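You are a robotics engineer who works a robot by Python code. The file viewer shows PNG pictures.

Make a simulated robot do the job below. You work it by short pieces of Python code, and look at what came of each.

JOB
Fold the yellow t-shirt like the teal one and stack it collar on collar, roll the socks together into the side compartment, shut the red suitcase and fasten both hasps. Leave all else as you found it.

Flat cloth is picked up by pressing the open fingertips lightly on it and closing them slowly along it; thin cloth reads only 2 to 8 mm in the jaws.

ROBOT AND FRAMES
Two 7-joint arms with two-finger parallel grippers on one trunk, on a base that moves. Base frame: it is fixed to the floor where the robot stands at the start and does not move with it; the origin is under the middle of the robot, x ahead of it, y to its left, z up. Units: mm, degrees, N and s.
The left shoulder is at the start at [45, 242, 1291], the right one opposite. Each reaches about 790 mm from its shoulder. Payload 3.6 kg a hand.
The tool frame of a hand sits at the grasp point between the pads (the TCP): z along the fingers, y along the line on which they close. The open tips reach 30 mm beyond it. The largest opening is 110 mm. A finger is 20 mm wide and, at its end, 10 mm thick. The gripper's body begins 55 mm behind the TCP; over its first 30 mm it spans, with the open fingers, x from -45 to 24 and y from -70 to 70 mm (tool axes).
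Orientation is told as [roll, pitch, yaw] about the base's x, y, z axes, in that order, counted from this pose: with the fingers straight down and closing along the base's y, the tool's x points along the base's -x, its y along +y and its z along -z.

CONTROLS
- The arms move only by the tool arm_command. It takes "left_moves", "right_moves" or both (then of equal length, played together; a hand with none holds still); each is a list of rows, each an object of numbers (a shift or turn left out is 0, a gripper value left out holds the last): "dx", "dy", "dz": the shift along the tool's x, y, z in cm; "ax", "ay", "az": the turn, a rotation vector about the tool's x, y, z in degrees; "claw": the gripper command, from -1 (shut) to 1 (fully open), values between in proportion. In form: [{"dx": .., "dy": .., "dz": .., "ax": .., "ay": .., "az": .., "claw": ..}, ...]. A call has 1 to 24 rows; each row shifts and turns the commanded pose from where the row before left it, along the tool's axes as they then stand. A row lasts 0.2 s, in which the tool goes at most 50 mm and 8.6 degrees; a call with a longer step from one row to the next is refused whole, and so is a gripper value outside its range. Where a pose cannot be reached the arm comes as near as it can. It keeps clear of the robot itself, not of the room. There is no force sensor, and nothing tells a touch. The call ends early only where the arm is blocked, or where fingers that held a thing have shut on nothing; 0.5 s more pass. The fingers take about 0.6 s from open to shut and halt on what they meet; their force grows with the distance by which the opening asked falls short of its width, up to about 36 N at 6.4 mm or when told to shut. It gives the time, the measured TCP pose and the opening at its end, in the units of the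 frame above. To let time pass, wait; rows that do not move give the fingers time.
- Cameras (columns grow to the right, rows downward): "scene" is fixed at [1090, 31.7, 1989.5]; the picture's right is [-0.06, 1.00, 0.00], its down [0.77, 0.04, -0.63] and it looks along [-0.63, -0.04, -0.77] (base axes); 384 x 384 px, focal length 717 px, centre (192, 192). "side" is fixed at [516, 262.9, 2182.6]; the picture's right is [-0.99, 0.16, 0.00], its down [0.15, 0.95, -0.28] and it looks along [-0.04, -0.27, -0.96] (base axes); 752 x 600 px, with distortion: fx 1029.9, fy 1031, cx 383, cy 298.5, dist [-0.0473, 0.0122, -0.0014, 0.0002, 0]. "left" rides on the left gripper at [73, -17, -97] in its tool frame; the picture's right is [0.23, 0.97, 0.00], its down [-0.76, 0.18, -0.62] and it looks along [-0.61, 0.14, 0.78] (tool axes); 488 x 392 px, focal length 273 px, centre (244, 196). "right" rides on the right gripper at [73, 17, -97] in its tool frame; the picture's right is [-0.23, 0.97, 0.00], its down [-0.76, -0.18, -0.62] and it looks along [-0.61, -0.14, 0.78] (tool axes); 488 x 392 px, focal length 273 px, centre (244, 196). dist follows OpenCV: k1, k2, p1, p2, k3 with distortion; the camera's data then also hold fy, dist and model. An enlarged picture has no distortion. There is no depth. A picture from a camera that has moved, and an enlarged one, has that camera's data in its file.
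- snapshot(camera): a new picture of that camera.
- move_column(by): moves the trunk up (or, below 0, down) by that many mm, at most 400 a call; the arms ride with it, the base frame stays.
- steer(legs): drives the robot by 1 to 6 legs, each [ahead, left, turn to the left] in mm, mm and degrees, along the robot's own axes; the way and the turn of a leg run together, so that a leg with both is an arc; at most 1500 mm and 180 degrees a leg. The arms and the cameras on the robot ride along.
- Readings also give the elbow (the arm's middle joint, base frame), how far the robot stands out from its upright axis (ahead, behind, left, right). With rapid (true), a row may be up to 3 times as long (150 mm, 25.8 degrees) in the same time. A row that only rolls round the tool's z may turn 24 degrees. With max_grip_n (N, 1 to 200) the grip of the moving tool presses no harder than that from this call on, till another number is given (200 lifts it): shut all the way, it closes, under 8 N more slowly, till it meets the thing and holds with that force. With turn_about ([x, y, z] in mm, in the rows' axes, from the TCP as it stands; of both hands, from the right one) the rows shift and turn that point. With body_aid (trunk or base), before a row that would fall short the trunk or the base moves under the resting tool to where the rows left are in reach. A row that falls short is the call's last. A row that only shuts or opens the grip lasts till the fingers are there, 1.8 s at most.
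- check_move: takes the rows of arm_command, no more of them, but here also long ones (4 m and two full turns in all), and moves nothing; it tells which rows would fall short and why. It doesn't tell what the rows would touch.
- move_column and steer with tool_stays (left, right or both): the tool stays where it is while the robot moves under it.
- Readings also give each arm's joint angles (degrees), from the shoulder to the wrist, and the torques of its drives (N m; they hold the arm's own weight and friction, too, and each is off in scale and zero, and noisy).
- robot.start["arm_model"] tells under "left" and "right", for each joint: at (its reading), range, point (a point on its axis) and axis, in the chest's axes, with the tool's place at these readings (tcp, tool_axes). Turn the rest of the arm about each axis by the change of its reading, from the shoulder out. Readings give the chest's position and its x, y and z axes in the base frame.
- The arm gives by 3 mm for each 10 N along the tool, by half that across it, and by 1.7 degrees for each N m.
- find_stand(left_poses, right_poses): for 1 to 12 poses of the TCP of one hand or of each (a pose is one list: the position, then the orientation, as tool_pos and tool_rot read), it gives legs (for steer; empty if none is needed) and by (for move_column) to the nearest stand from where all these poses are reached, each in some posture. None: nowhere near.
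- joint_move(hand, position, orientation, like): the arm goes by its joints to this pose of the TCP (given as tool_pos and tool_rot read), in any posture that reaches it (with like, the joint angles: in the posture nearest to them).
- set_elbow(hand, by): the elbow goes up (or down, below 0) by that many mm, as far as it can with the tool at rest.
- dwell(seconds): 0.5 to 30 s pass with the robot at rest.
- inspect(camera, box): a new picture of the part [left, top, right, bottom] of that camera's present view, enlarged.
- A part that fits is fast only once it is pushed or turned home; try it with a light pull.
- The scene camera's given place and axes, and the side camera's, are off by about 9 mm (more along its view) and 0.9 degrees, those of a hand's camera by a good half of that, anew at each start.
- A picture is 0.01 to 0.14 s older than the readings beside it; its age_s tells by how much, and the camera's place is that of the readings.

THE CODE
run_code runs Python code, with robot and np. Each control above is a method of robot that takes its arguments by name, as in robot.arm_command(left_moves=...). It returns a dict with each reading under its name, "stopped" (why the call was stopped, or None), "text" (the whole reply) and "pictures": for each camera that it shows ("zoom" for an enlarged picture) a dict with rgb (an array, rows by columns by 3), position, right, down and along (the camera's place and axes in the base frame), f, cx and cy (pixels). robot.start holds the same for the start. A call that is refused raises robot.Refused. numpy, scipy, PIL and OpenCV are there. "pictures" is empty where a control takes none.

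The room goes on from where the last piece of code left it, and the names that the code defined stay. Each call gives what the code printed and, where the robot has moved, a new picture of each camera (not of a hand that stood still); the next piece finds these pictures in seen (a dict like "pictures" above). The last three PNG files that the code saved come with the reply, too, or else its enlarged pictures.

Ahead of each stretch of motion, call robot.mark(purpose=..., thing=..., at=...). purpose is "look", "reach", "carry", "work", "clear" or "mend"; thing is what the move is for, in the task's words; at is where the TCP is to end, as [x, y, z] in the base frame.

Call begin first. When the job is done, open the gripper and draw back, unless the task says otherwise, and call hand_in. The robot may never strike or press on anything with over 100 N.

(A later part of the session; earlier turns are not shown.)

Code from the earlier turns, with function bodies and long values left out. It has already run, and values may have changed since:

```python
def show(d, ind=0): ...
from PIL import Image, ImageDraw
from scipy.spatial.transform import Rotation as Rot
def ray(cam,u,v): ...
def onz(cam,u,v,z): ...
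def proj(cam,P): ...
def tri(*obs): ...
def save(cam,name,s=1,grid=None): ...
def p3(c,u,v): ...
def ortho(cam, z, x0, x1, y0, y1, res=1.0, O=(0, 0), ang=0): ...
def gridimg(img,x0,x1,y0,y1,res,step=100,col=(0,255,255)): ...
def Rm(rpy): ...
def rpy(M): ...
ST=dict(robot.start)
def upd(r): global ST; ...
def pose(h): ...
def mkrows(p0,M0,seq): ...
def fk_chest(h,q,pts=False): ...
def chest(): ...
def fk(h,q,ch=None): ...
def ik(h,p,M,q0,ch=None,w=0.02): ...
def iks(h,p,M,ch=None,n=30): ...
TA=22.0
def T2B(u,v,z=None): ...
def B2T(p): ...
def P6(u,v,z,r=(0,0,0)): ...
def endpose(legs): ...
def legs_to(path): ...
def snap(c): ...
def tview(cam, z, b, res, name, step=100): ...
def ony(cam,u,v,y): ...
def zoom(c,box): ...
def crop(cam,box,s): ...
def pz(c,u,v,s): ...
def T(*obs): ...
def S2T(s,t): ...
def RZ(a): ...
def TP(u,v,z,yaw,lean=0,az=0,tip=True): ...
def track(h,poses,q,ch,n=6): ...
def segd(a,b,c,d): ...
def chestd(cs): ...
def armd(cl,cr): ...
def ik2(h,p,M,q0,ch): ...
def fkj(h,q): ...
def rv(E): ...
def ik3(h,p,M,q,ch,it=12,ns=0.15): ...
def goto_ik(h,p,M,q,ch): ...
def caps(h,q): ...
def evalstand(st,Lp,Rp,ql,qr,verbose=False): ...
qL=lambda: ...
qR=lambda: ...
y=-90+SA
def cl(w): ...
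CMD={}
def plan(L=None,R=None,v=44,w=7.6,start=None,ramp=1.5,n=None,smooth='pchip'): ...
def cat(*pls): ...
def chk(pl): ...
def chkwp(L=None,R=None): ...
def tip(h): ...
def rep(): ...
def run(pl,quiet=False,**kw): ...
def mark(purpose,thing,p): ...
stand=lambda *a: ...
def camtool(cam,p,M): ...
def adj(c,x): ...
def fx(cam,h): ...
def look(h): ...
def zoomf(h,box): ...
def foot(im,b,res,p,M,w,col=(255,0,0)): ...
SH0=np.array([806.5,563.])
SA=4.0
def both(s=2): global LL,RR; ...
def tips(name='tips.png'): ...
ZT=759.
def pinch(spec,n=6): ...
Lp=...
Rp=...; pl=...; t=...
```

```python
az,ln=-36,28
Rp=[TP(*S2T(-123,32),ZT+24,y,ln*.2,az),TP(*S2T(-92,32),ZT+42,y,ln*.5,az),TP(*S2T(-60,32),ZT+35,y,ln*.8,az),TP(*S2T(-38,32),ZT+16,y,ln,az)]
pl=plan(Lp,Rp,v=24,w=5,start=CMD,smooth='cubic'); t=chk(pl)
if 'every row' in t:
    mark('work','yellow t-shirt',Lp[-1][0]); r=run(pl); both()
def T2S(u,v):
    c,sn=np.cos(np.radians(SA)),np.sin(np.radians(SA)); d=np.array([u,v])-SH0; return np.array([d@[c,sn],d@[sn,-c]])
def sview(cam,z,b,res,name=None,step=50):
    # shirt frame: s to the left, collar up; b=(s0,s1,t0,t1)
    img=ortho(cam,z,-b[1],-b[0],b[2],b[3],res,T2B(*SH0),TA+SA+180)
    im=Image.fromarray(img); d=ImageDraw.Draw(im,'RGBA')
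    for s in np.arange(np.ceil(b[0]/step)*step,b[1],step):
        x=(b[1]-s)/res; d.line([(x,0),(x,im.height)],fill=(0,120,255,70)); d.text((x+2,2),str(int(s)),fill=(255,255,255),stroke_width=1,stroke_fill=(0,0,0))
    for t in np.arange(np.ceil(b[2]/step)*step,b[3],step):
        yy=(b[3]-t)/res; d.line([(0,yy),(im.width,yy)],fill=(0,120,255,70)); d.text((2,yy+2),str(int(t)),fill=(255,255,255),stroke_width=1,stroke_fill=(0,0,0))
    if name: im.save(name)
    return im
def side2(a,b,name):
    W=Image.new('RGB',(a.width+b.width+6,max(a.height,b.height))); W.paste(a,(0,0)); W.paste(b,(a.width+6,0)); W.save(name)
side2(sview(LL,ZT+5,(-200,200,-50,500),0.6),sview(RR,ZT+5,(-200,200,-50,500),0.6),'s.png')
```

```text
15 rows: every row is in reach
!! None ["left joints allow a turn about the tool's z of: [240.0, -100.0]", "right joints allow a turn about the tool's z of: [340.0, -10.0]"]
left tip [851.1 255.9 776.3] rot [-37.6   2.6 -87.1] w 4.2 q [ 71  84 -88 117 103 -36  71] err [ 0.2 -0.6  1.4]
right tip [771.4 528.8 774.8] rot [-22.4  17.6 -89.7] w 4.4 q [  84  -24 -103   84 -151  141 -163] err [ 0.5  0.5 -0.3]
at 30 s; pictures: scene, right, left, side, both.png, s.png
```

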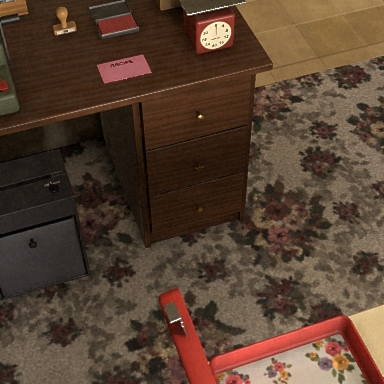

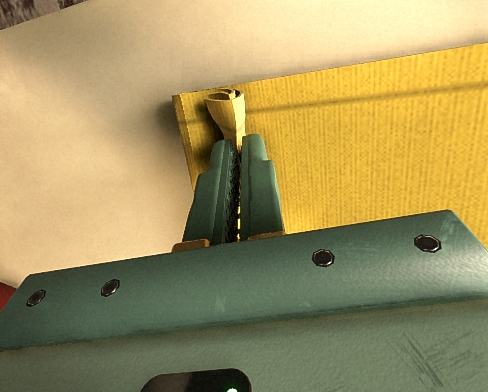

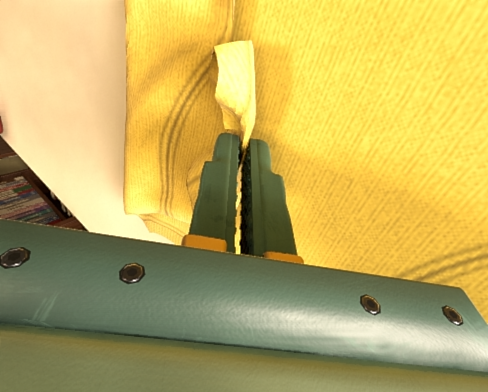

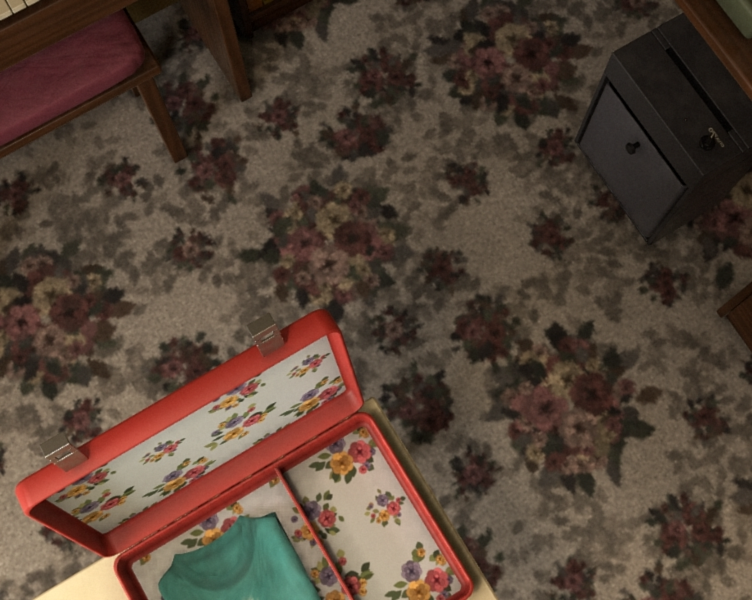

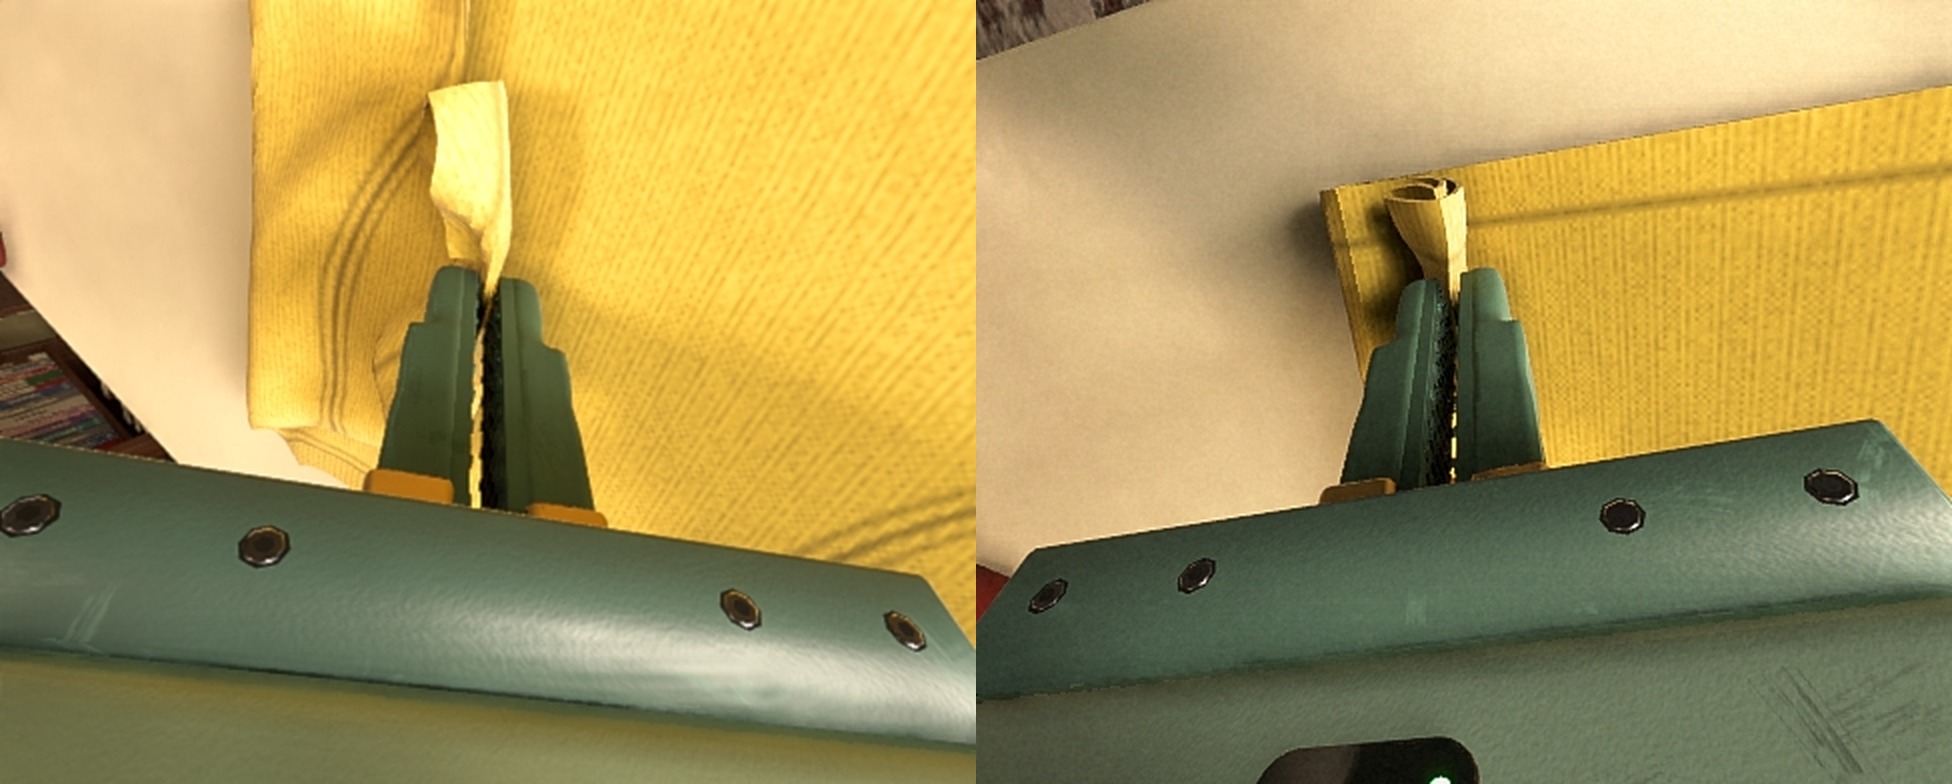

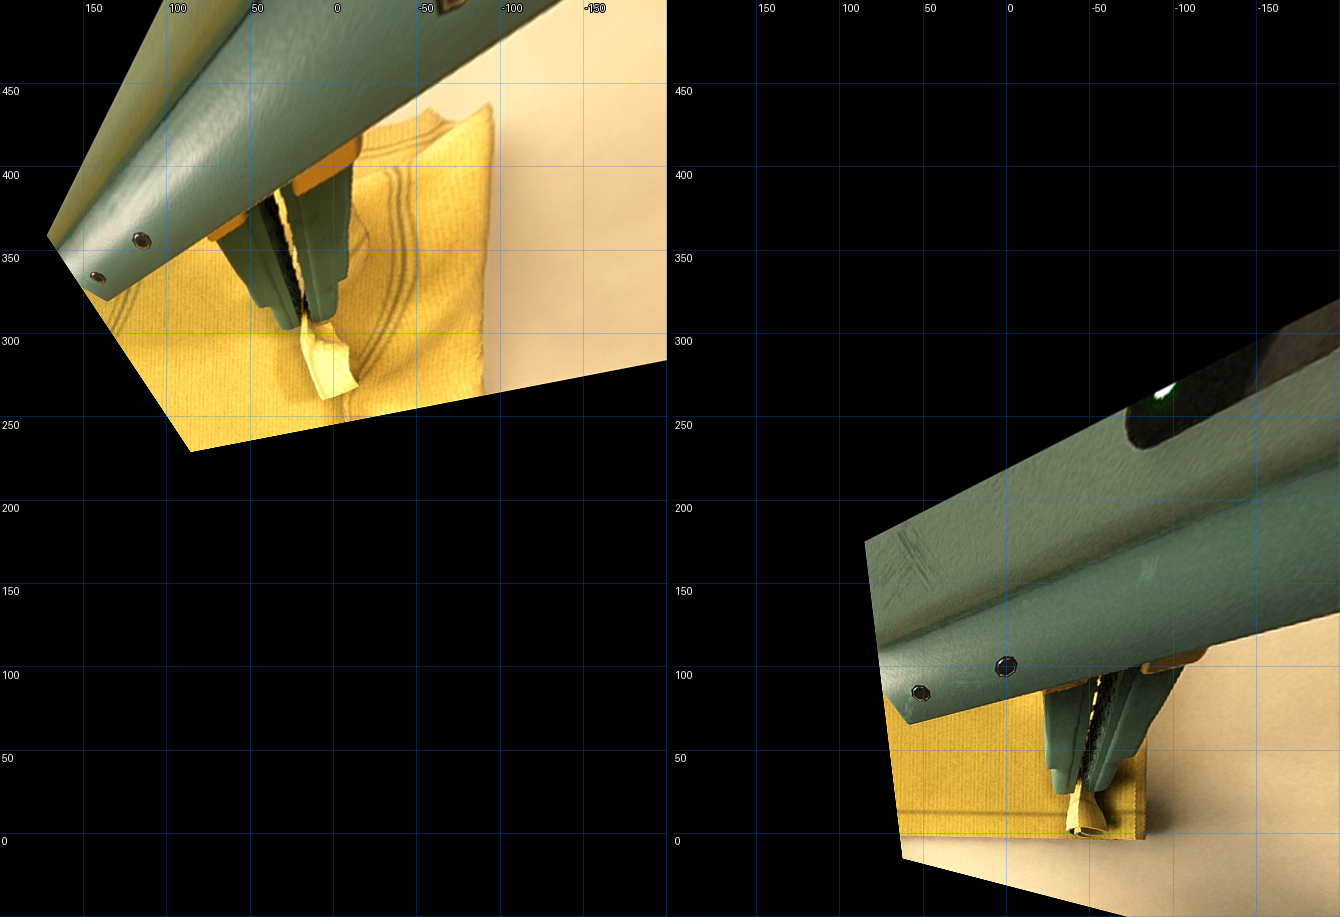

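```python
Lp=[(*TP(*S2T(36,309),ZT+19,y,28,0),26),(*TP(*S2T(68,309),ZT+15,y,10,0),26),(*TP(*S2T(95,300),ZT+30,y,5,0),30),(*TP(*S2T(110,250),ZT+200,y,0,0),40)]
Rp=[(*TP(*S2T(-27,32),ZT+17,y,17,-40),24),(*TP(*S2T(-3,32),ZT+14,y,8,-80),24),(*TP(*S2T(8,36),ZT+30,y,8,-90),28),(*TP(*S2T(-70,60),ZT+200,y,0,0),36)]
pl=plan(Lp,Rp,v=[10,16,25,44],w=6,start=CMD); t=chk(pl)
if 'every row' in t:
    mark('clear','yellow t-shirt',Lp[-1][0]); r=run(pl); both()
    side2(sview(LL,ZT+5,(-200,200,-50,500),0.6),sview(RR,ZT+5,(-200,200,-50,500),0.6),'s.png')
```

```text
14 rows: right hand would fall short: row 4, 5, 6, 7, 8, 9, 10, 11, 12, 13 (row 4: the arm would meet the robot's body; short by 4.0 mm and 3.0 degrees; another posture of the arm reaches the last pose; with body_aid the robot looks for a place from which the rows are in reach)
at 30 s; pictures: scene, side
```

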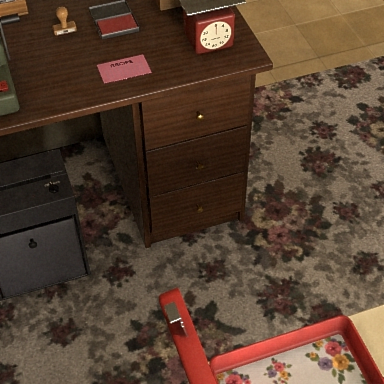

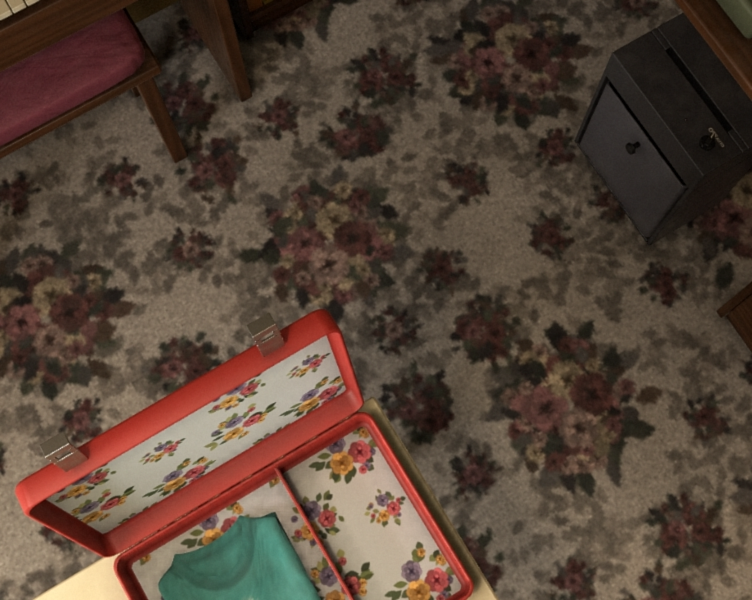

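```python
Lp=[(*TP(*S2T(36,309),ZT+19,y,28,0),26),(*TP(*S2T(68,309),ZT+15,y,10,0),26),(*TP(*S2T(95,300),ZT+30,y,5,0),30),(*TP(*S2T(40,190),ZT+200,y-45,0,0),35)]
for ln in (20,24,28):
    Rp=[(*TP(*S2T(-27,32),ZT+18,y,ln+2,-55),24),(*TP(*S2T(-3,32),ZT+15,y,ln,-80),24),(*TP(*S2T(6,38),ZT+30,y,ln,-90),28),(*TP(*S2T(-190,20),ZT+200,y+35,0,0),31)]
    pl=plan(Lp,Rp,v=[10,16,25,44],w=7,start=CMD); t=chk(pl)
    if 'every row' in t: break
if 'every row' in t:
    mark('clear','yellow t-shirt',Lp[-1][0]); r=run(pl); both()
    side2(sview(LL,ZT+5,(-200,200,-50,500),0.6),sview(RR,ZT+5,(-200,200,-50,500),0.6),'s.png')
```

```text
16 rows: right hand would fall short: row 15, 16 (row 15: joint 7 at its end (1 is at the shoulder); short by 41.0 mm and 4.0 degrees; another posture of the arm reaches the last pose; with body_aid the robot looks for a place from which the rows are in reach)
16 rows: right hand would fall short: row 15, 16 (row 15: joint 7 at its end (1 is at the shoulder); short by 43.0 mm and 5.0 degrees; another posture of the arm reaches the last pose; with body_aid the robot looks for a place from which the rows are in reach)
16 rows: right hand would fall short: row 15, 16 (row 15: joint 7 at its end (1 is at the shoulder); short by 48.0 mm and 5.0 degrees; another posture of the arm reaches the last pose; with body_aid the robot looks for a place from which the rows are in reach)
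at 30 s; pictures: scene, side
```

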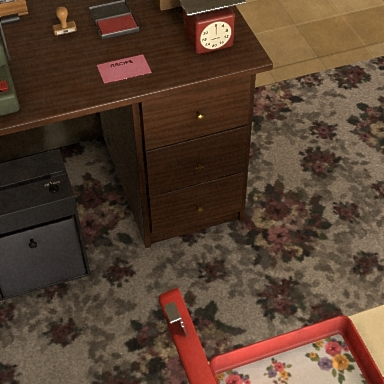

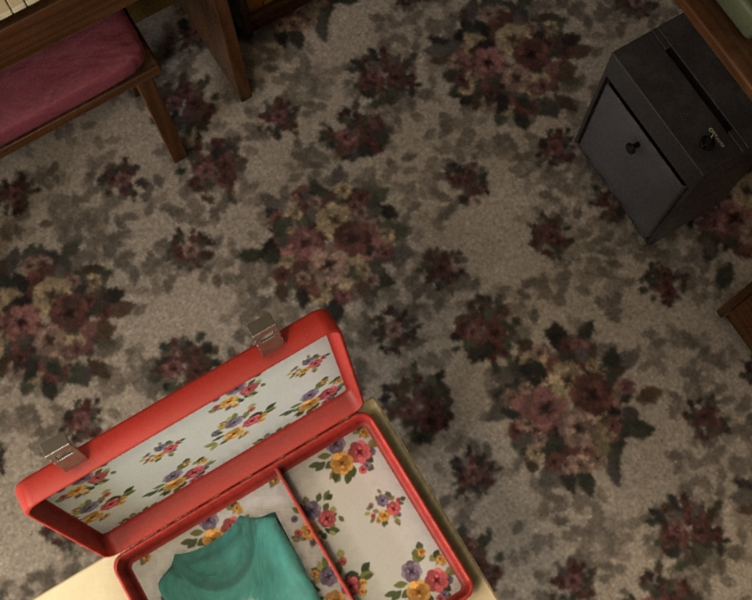

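```python
for ln in (20,24,28):
    Rp=[(*TP(*S2T(-27,32),ZT+18,y,ln+2,-55),24),(*TP(*S2T(-3,32),ZT+15,y,ln,-80),24),(*TP(*S2T(6,38),ZT+30,y,ln,-90),28),(*TP(*S2T(-120,10),ZT+200,y-35,0,0),31)]
    pl=plan(Lp,Rp,v=[10,16,25,44],w=7,start=CMD); t=chk(pl)
    if 'every row' in t: break
if 'every row' in t:
    mark('clear','yellow t-shirt',Lp[-1][0]); r=run(pl); both()
    side2(sview(LL,ZT+5,(-200,200,-50,500),0.6),sview(RR,ZT+5,(-200,200,-50,500),0.6),'s.png')
```

```text
14 rows: right hand would fall short: row 10, 11 (row 10: the arm would meet the robot's body; short by 16.0 mm and 3.0 degrees; another posture of the arm reaches the last pose; with body_aid the robot looks for a place from which the rows are in reach)
14 rows: right hand would fall short: row 11, 12 (row 11: the arm would meet the robot's body; short by 4.0 mm and 1.0 degrees; another posture of the arm reaches the last pose; with body_aid the robot looks for a place from which the rows are in reach)
14 rows: every row is in reach
!! None ["left joints allow a turn about the tool's z of: [310.0, -70.0]", "right joints allow a turn about the tool's z of: [310.0, -60.0]"]
left tip [859.8 375.7 960.6] rot [   0.1    0.5 -131. ] w 34.7 q [ 108   64  -78  139  148 -124  114] err [ 0.2 -0.7  1.6]
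right tip [688.1 544.6 959. ] rot [  -0.1   -0.4 -121.2] w 30.3 q [  99    8  -73  124 -134  135 -119] err [0.7 0.4 0. ]
at 33 s; pictures: scene, right, left, side, both.png, s.png
```

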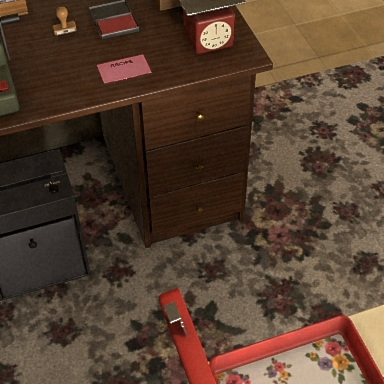

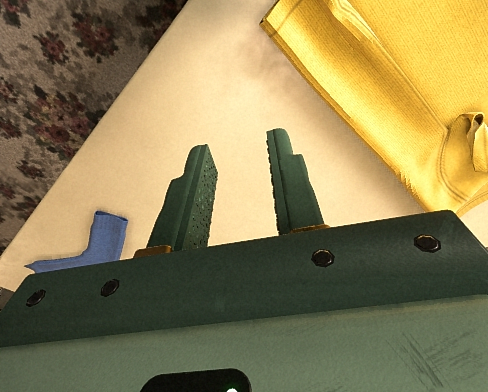

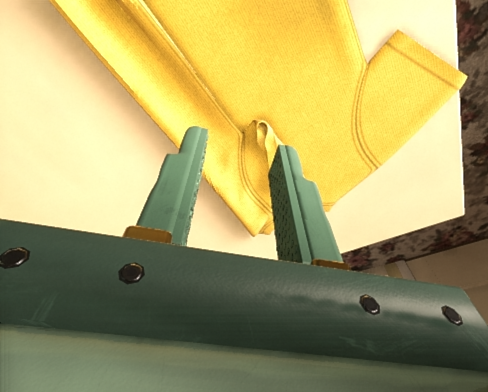

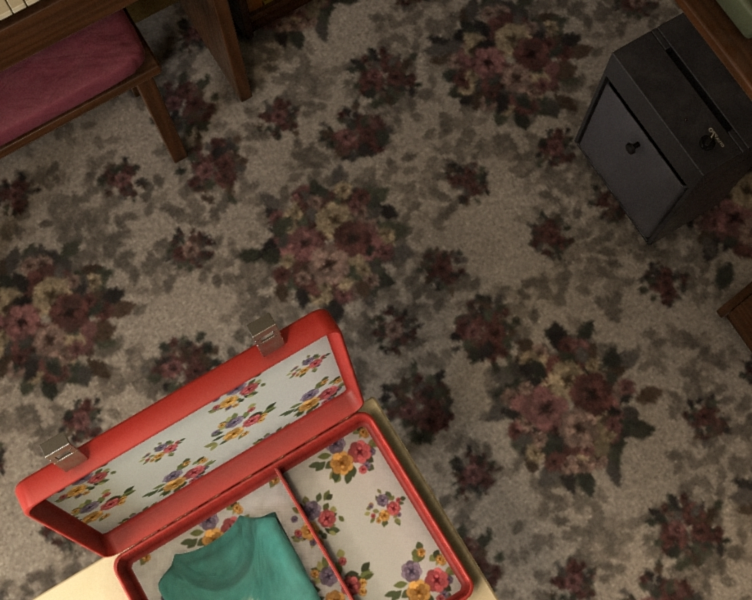

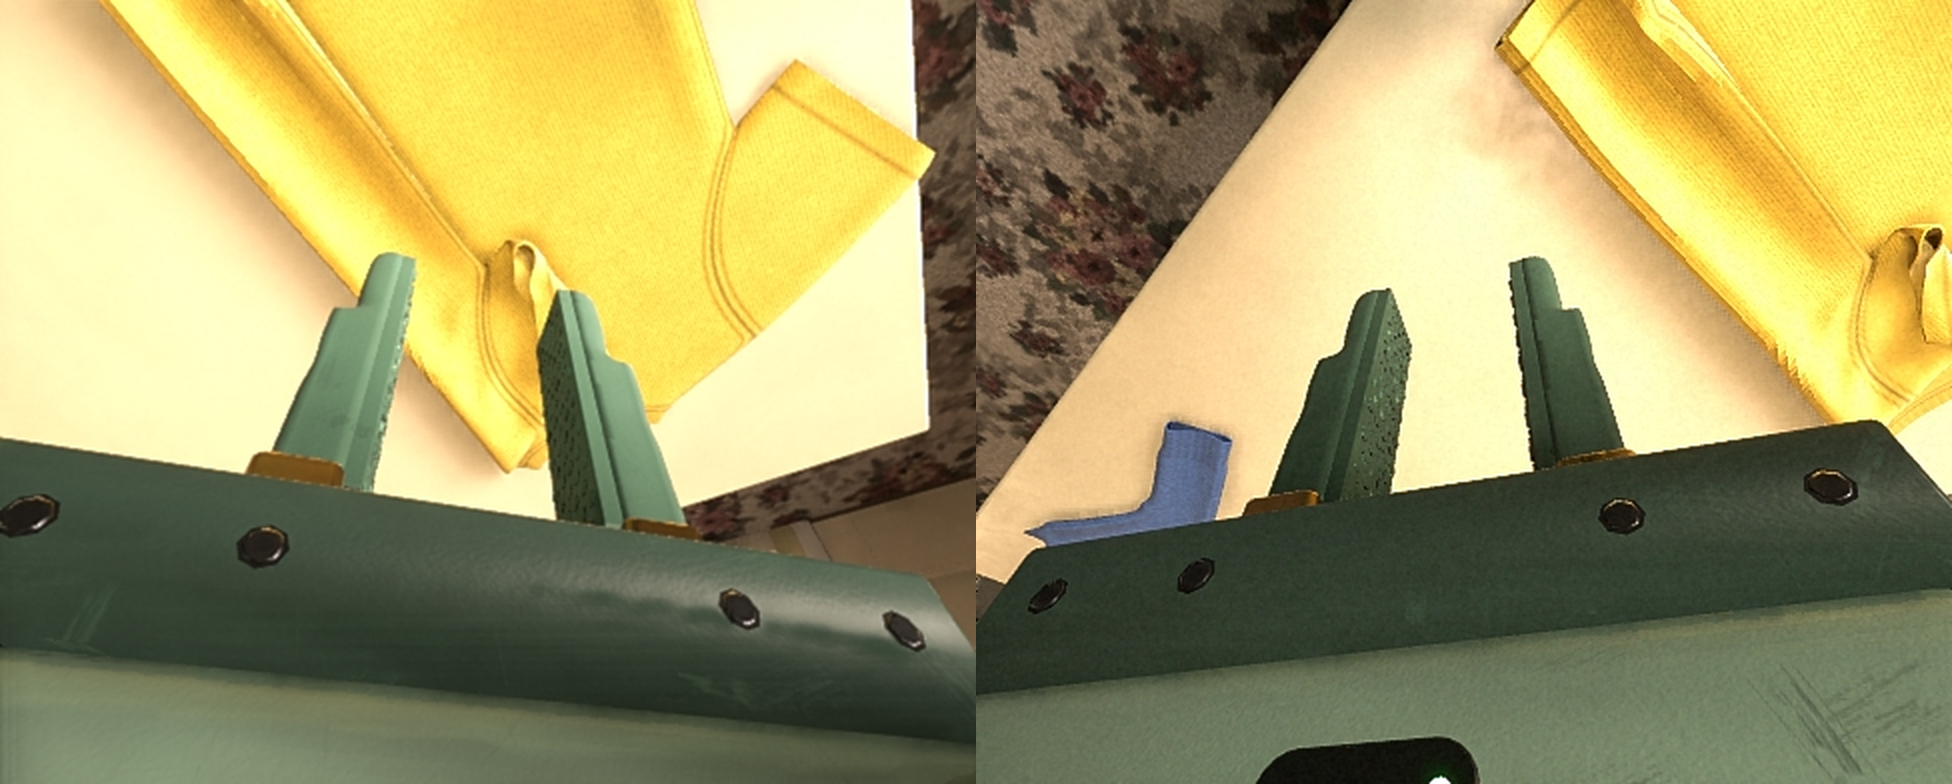

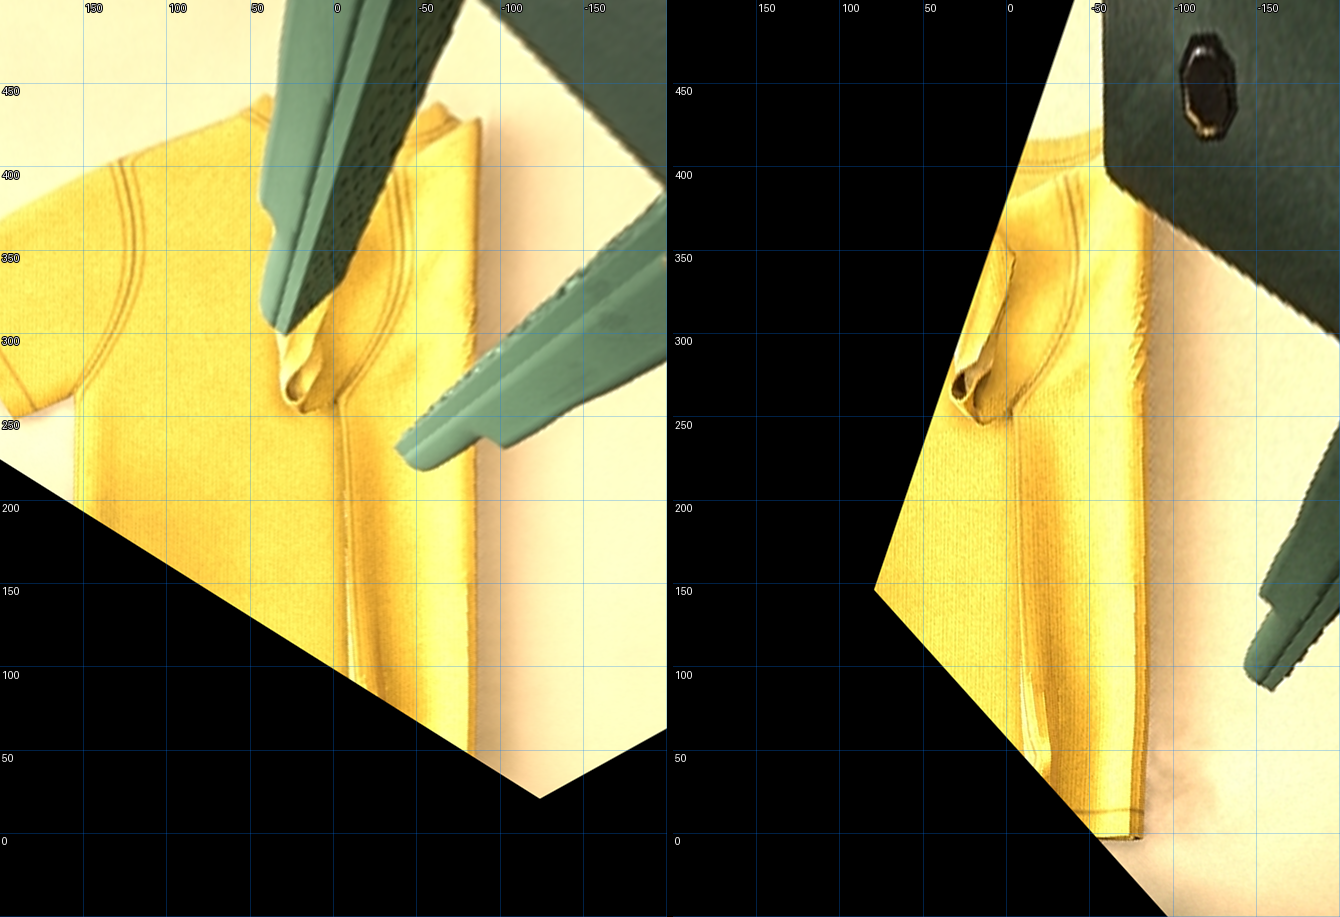

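```python
z1=zoomf('right',[388,70,488,200]); z2=zoomf('right',[250,0,400,90]); z3=zoomf('left',[200,100,330,240])
side2(Image.fromarray(z1['rgb']).resize((732,588),Image.LANCZOS),Image.fromarray(z2['rgb']).resize((732,588),Image.LANCZOS),'a.png'); save(z3,'b.png',1.6)
sview(LL,ZT+3,(-150,300,150,480),0.4,'c.png',25)
```

```text
at 33 s; pictures: a.png, b.png, c.png
```

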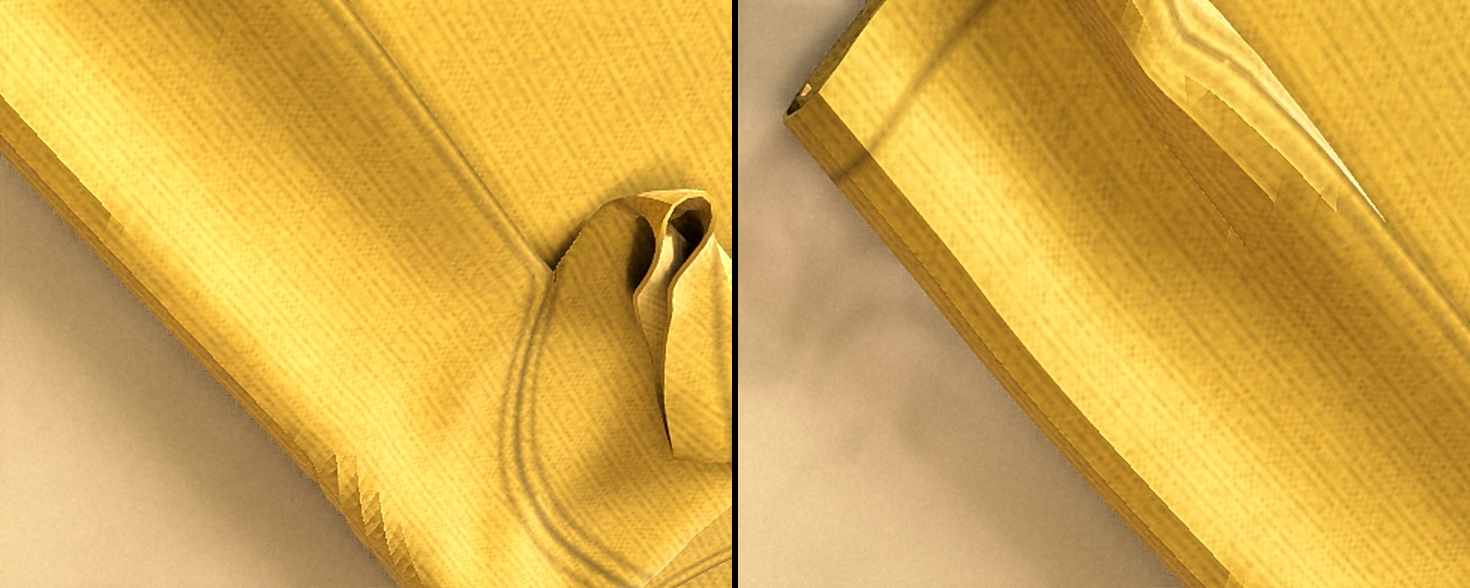

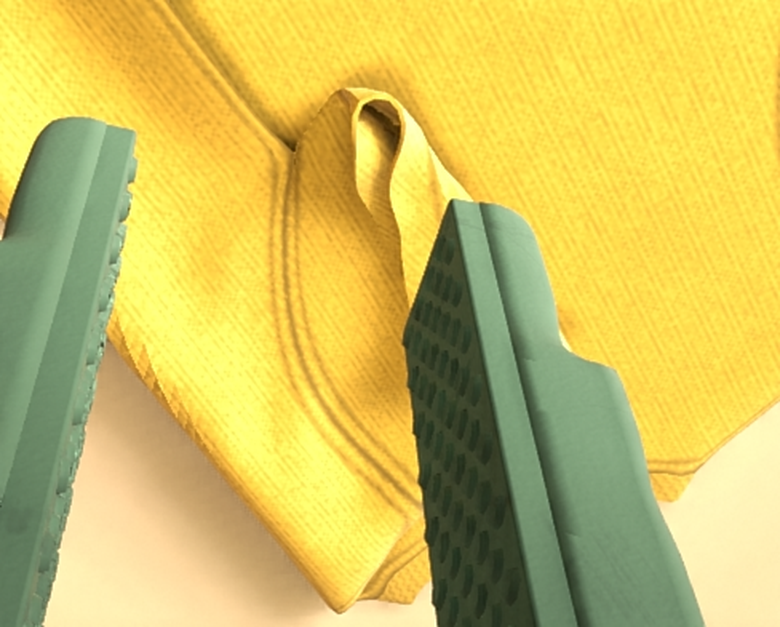

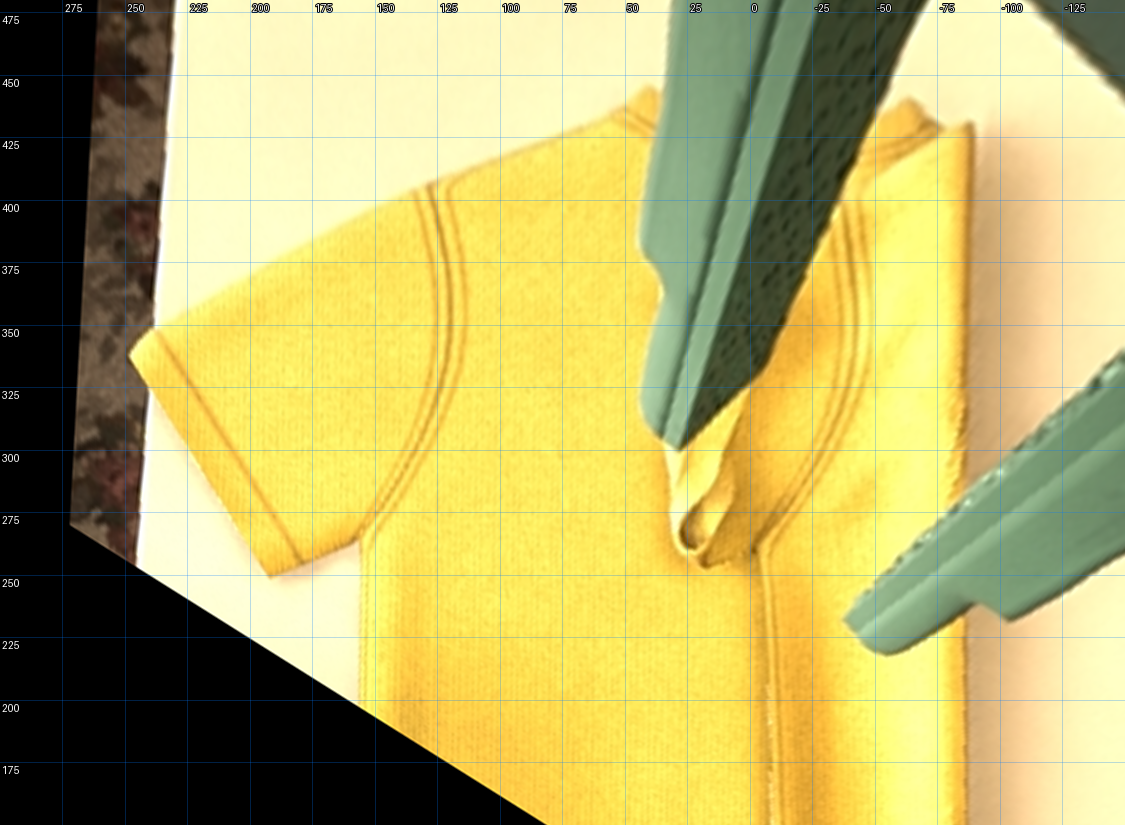

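```python
def chest_rel():
    x,yy,h=ST['robot x, y, heading']; c,C=chest(); Rh=RZ(h); return Rh.T@(c-[x,yy,0]),Rh.T@C
CR=chest_rel(); print(CR)
def chest_at(dz):
    # bow grows with the sinking of the trunk
    b=np.radians(np.interp(dz,[-400,-180,0,400],[23.5,12.8,4.0,4.0]))
    return np.array([350*np.sin(b)+.5,0,1292+dz]),Rot.from_euler('y',b).as_matrix()
def stand(u,v,h,dz):
    c,C=chest_at(dz); Rh=RZ(h+TA); return np.r_[T2B(u,v),0]+Rh@c,Rh@C
y2=y+180-360
Lf=[TP(*S2T(199,309),ZT+100,y2+40),TP(*S2T(199,309),ZT,y2),TP(*S2T(80,309),ZT+80,y2,15,180),TP(*S2T(-22,309),ZT+16,y2,38,180),TP(*S2T(-70,309),ZT+16,y2,10,180)]
Rf=[TP(*S2T(137,32),ZT+100,y2+40),TP(*S2T(137,32),ZT,y2),TP(*S2T(80,32),ZT+40,y2,15,180),TP(*S2T(38,32),ZT+16,y2,38,180),TP(*S2T(0,32),ZT+16,y2,10,180)]
y3=-180+SA
Lk=[TP(*S2T(-68,412),ZT+100,y3-180+40),TP(*S2T(-68,412),ZT,y3-180,8,180),TP(*S2T(-68,250),ZT+200,y3-180,8,180),TP(*S2T(-68,100),ZT+480,y3-180,8,180)]
Rk=[TP(*S2T(62,412),ZT+100,y3-30),TP(*S2T(62,412),ZT,y3,8,0),TP(*S2T(62,250),ZT+200,y3,8,0),TP(*S2T(62,100),ZT+480,y3,8,0)]
for st in [(1335,370,-180,-180),(1335,300,-180,-180),(1315,300,-180,-180),(1315,250,-185,-180),(1315,200,-190,-180),(1320,250,-195,-180)]:
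    print(st,evalstand(st,Lf,Rf,qL(),qR()),'|',evalstand(st,Lf[:2]+Lk[:2],Rf[:2]+Rk[:2],qL(),qR()))
print(evalstand((1315,250,-185,-180),Lf+Lk,Rf+Rk,qL(),qR(),True))
```

```text
(array([  78. ,   -1. , 1111.9]), array([[ 1. , -0. ,  0.2],
       [ 0. ,  1. ,  0. ],
       [-0.2, -0. ,  1. ]]))
(1335, 370, -180, -180) err 0 0 margin 3 13 chest 57 arms 139 | err 0 24 margin 3 0 chest 57 arms 9
(1335, 300, -180, -180) err 15 0 margin 11 11 chest 39 arms 139 | err 0 0 margin 12 9 chest 39 arms 11
(1315, 300, -180, -180) err 0 0 margin 9 7 chest 21 arms 139 | err 0 0 margin 9 7 chest 21 arms 11
(1315, 250, -185, -180) err 0 0 margin 14 12 chest 11 arms 139 | err 0 0 margin 14 12 chest 11 arms 11
(1315, 200, -190, -180) err 0 0 margin 17 19 chest 11 arms 139 | err 0 0 margin 19 15 chest 11 arms 11
(1320, 250, -195, -180) err 0 0 margin 5 20 chest 16 arms 139 | err 0 3 margin 5 0 chest 16 arms 11
[  93.   11.  -89.  130.  122. -118.  118.] 0.0 [  81.   64.  -71.  132. -137.  117. -112.] 0.0 chest 11 arms 139
[  70.   13.  -91.  125.  103. -126.   72.] 0.0 [  69.   62.  -78.  126. -145.  102.  -67.] 0.0 chest 39 arms 150
[  82.   17.  -76.  101.  132. -128.   47.] 0.0 [  83.   49.  -82.  103. -133.  119.  -86.] 0.0 chest 163 arms 144
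[  83.   -7.  -72.   25.  143. -144.    9.] 0.0 [  90.   26.  -98.   58. -125.  134. -116.] 0.0 chest 173 arms 144
[  80.    8.  -72.   63.  113. -120.   11.] 0.0 [  84.   39.  -83.   84. -134.  112.  -91.] 0.0 chest 219 arms 144
[  81.   30.  -64.   95.  120. -133.  -24.] 0.0 [  96.  -10.  -89.   84. -133.  112. -102.] 0.0 chest 152 arms 11
[  65.   22.  -54.   80.  108. -134.  -76.] 0.0 [  91.  -11. -103.   85. -138.   95. -118.] 0.0 chest 148 arms 52
[ 102.   -1.  -73.   55.  139. -137.  -62.] 0.0 [ 115.   20.  -89.  114. -121.  109. -131.] 0.0 chest 105 arms 72
[ 139.  -23.  -89.   16.  164. -127.  -77.] 105.3 [ 166.   36. -113.   89.  -87.  119. -172.] 37.1 chest 99 arms 28
err 105 37 margin 0 0 chest 11 arms 11
at 33 s; pictures: none, as the robot has not moved
```

```python
legs=legs_to([(1170,925,-142)]); print(legs)
mark('reach','yellow t-shirt',T2B(1040,520,990))
r=upd(robot.steer(legs=legs)); print(endpose([]),r['stopped'],r['text'].split('\n')[-1]); CMD.clear()
both(); side2(tview(LL,0,(800,2200,-400,1000),2,None,200),tview(LL,ZT+3,(650,1150,50,650),0.8,None,50),'s.png')
```

```text
[[-296.6, 129.6, -15.8]]
(array([871.5, 802.6]), -126.2) stopped in leg 1: the robot was blocked (the scanner: something stands in the base's way); the commanded pose is now the measured one stopped in leg 1: the robot was blocked (the scanner: something stands in the base's way); the commanded pose is now the measured one
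at 35 s; pictures: scene, side, both.png, s.png
```

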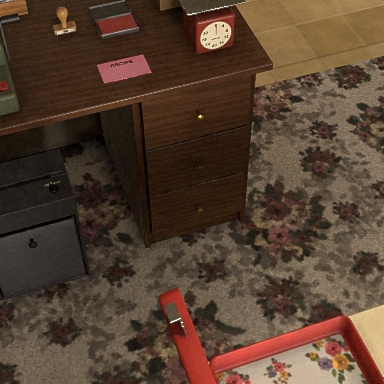

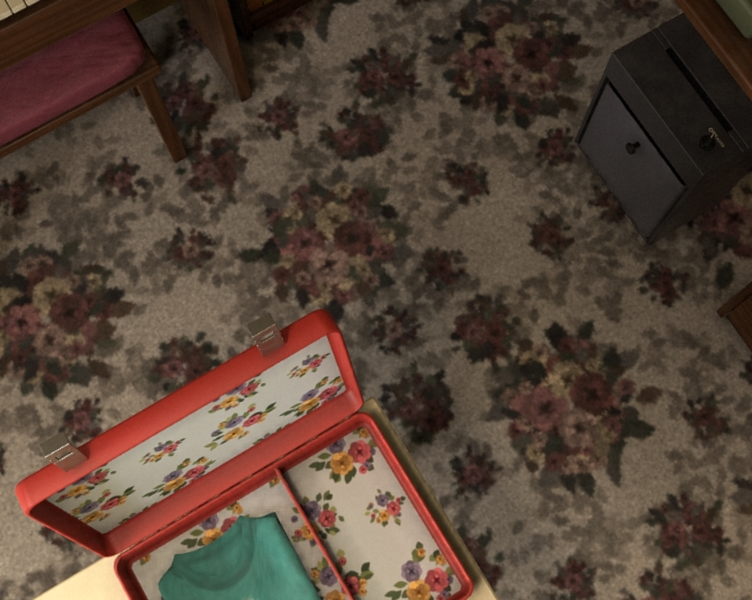

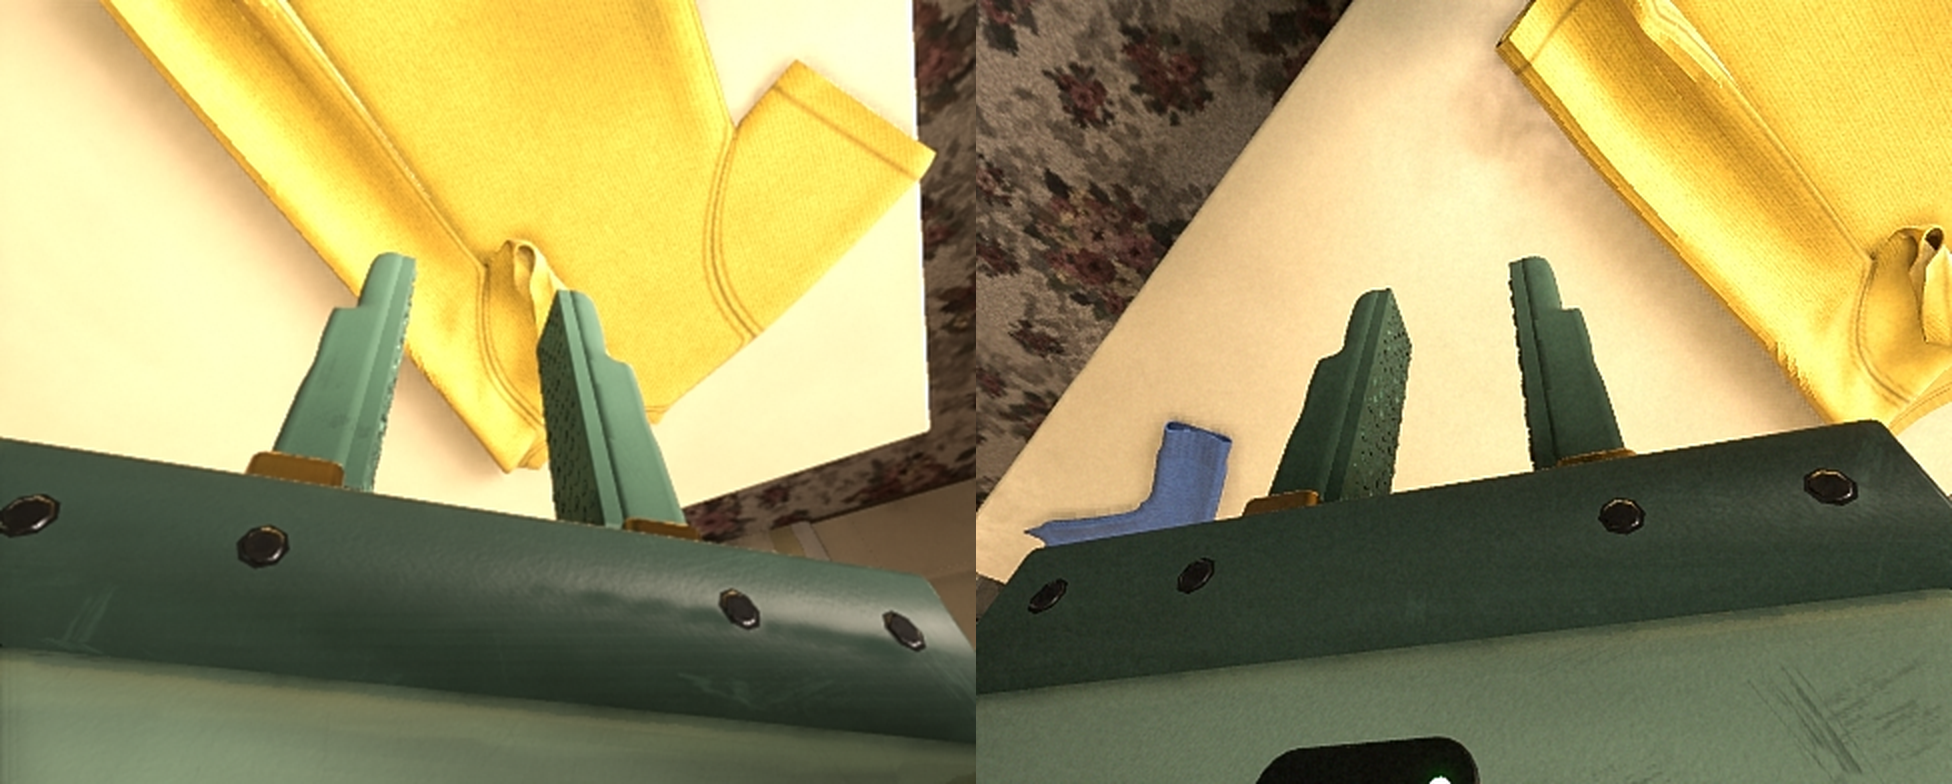

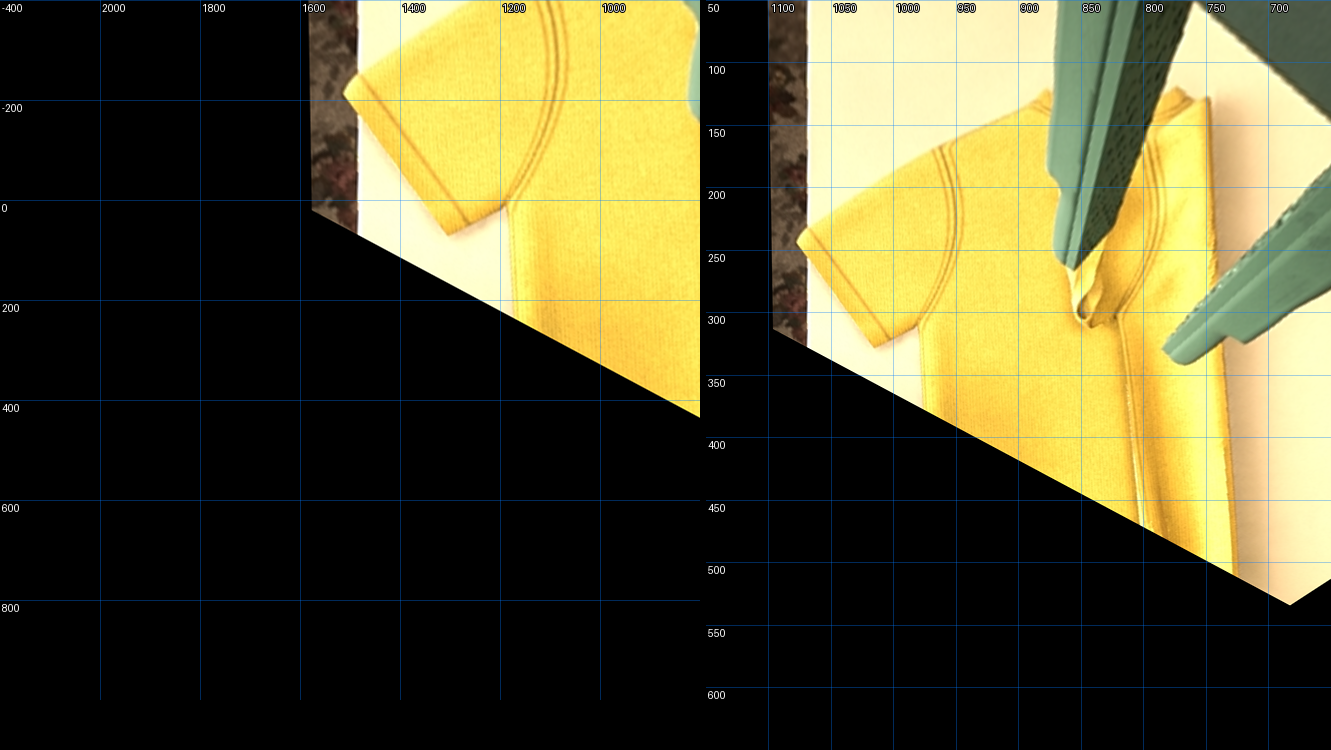

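```python
legs=legs_to([(890,900,-126),(1200,950,-143)]); print(legs)
mark('reach','yellow t-shirt',T2B(1060,545,990))
r=upd(robot.steer(legs=legs)); print(endpose([]),r['stopped'],r['text'].split('\n')[-1]); CMD.clear()
both(); side2(tview(LL,0,(800,2200,-400,1000),2,None,200),tview(LL,ZT+3,(650,1150,50,650),0.8,None,50),'s.png')
```

```text
[[-89.6, -42.5, 0.2], [-253.9, 186.7, -17.0]]
(array([1198.8,  956.2]), -142.8) None chest axes: [[-0.499, -0.8374, -0.2229], [0.8591, -0.5118, -0.0004], [-0.1138, -0.1917, 0.9748]]
at 39 s; pictures: scene, right, left, side, both.png, s.png
```

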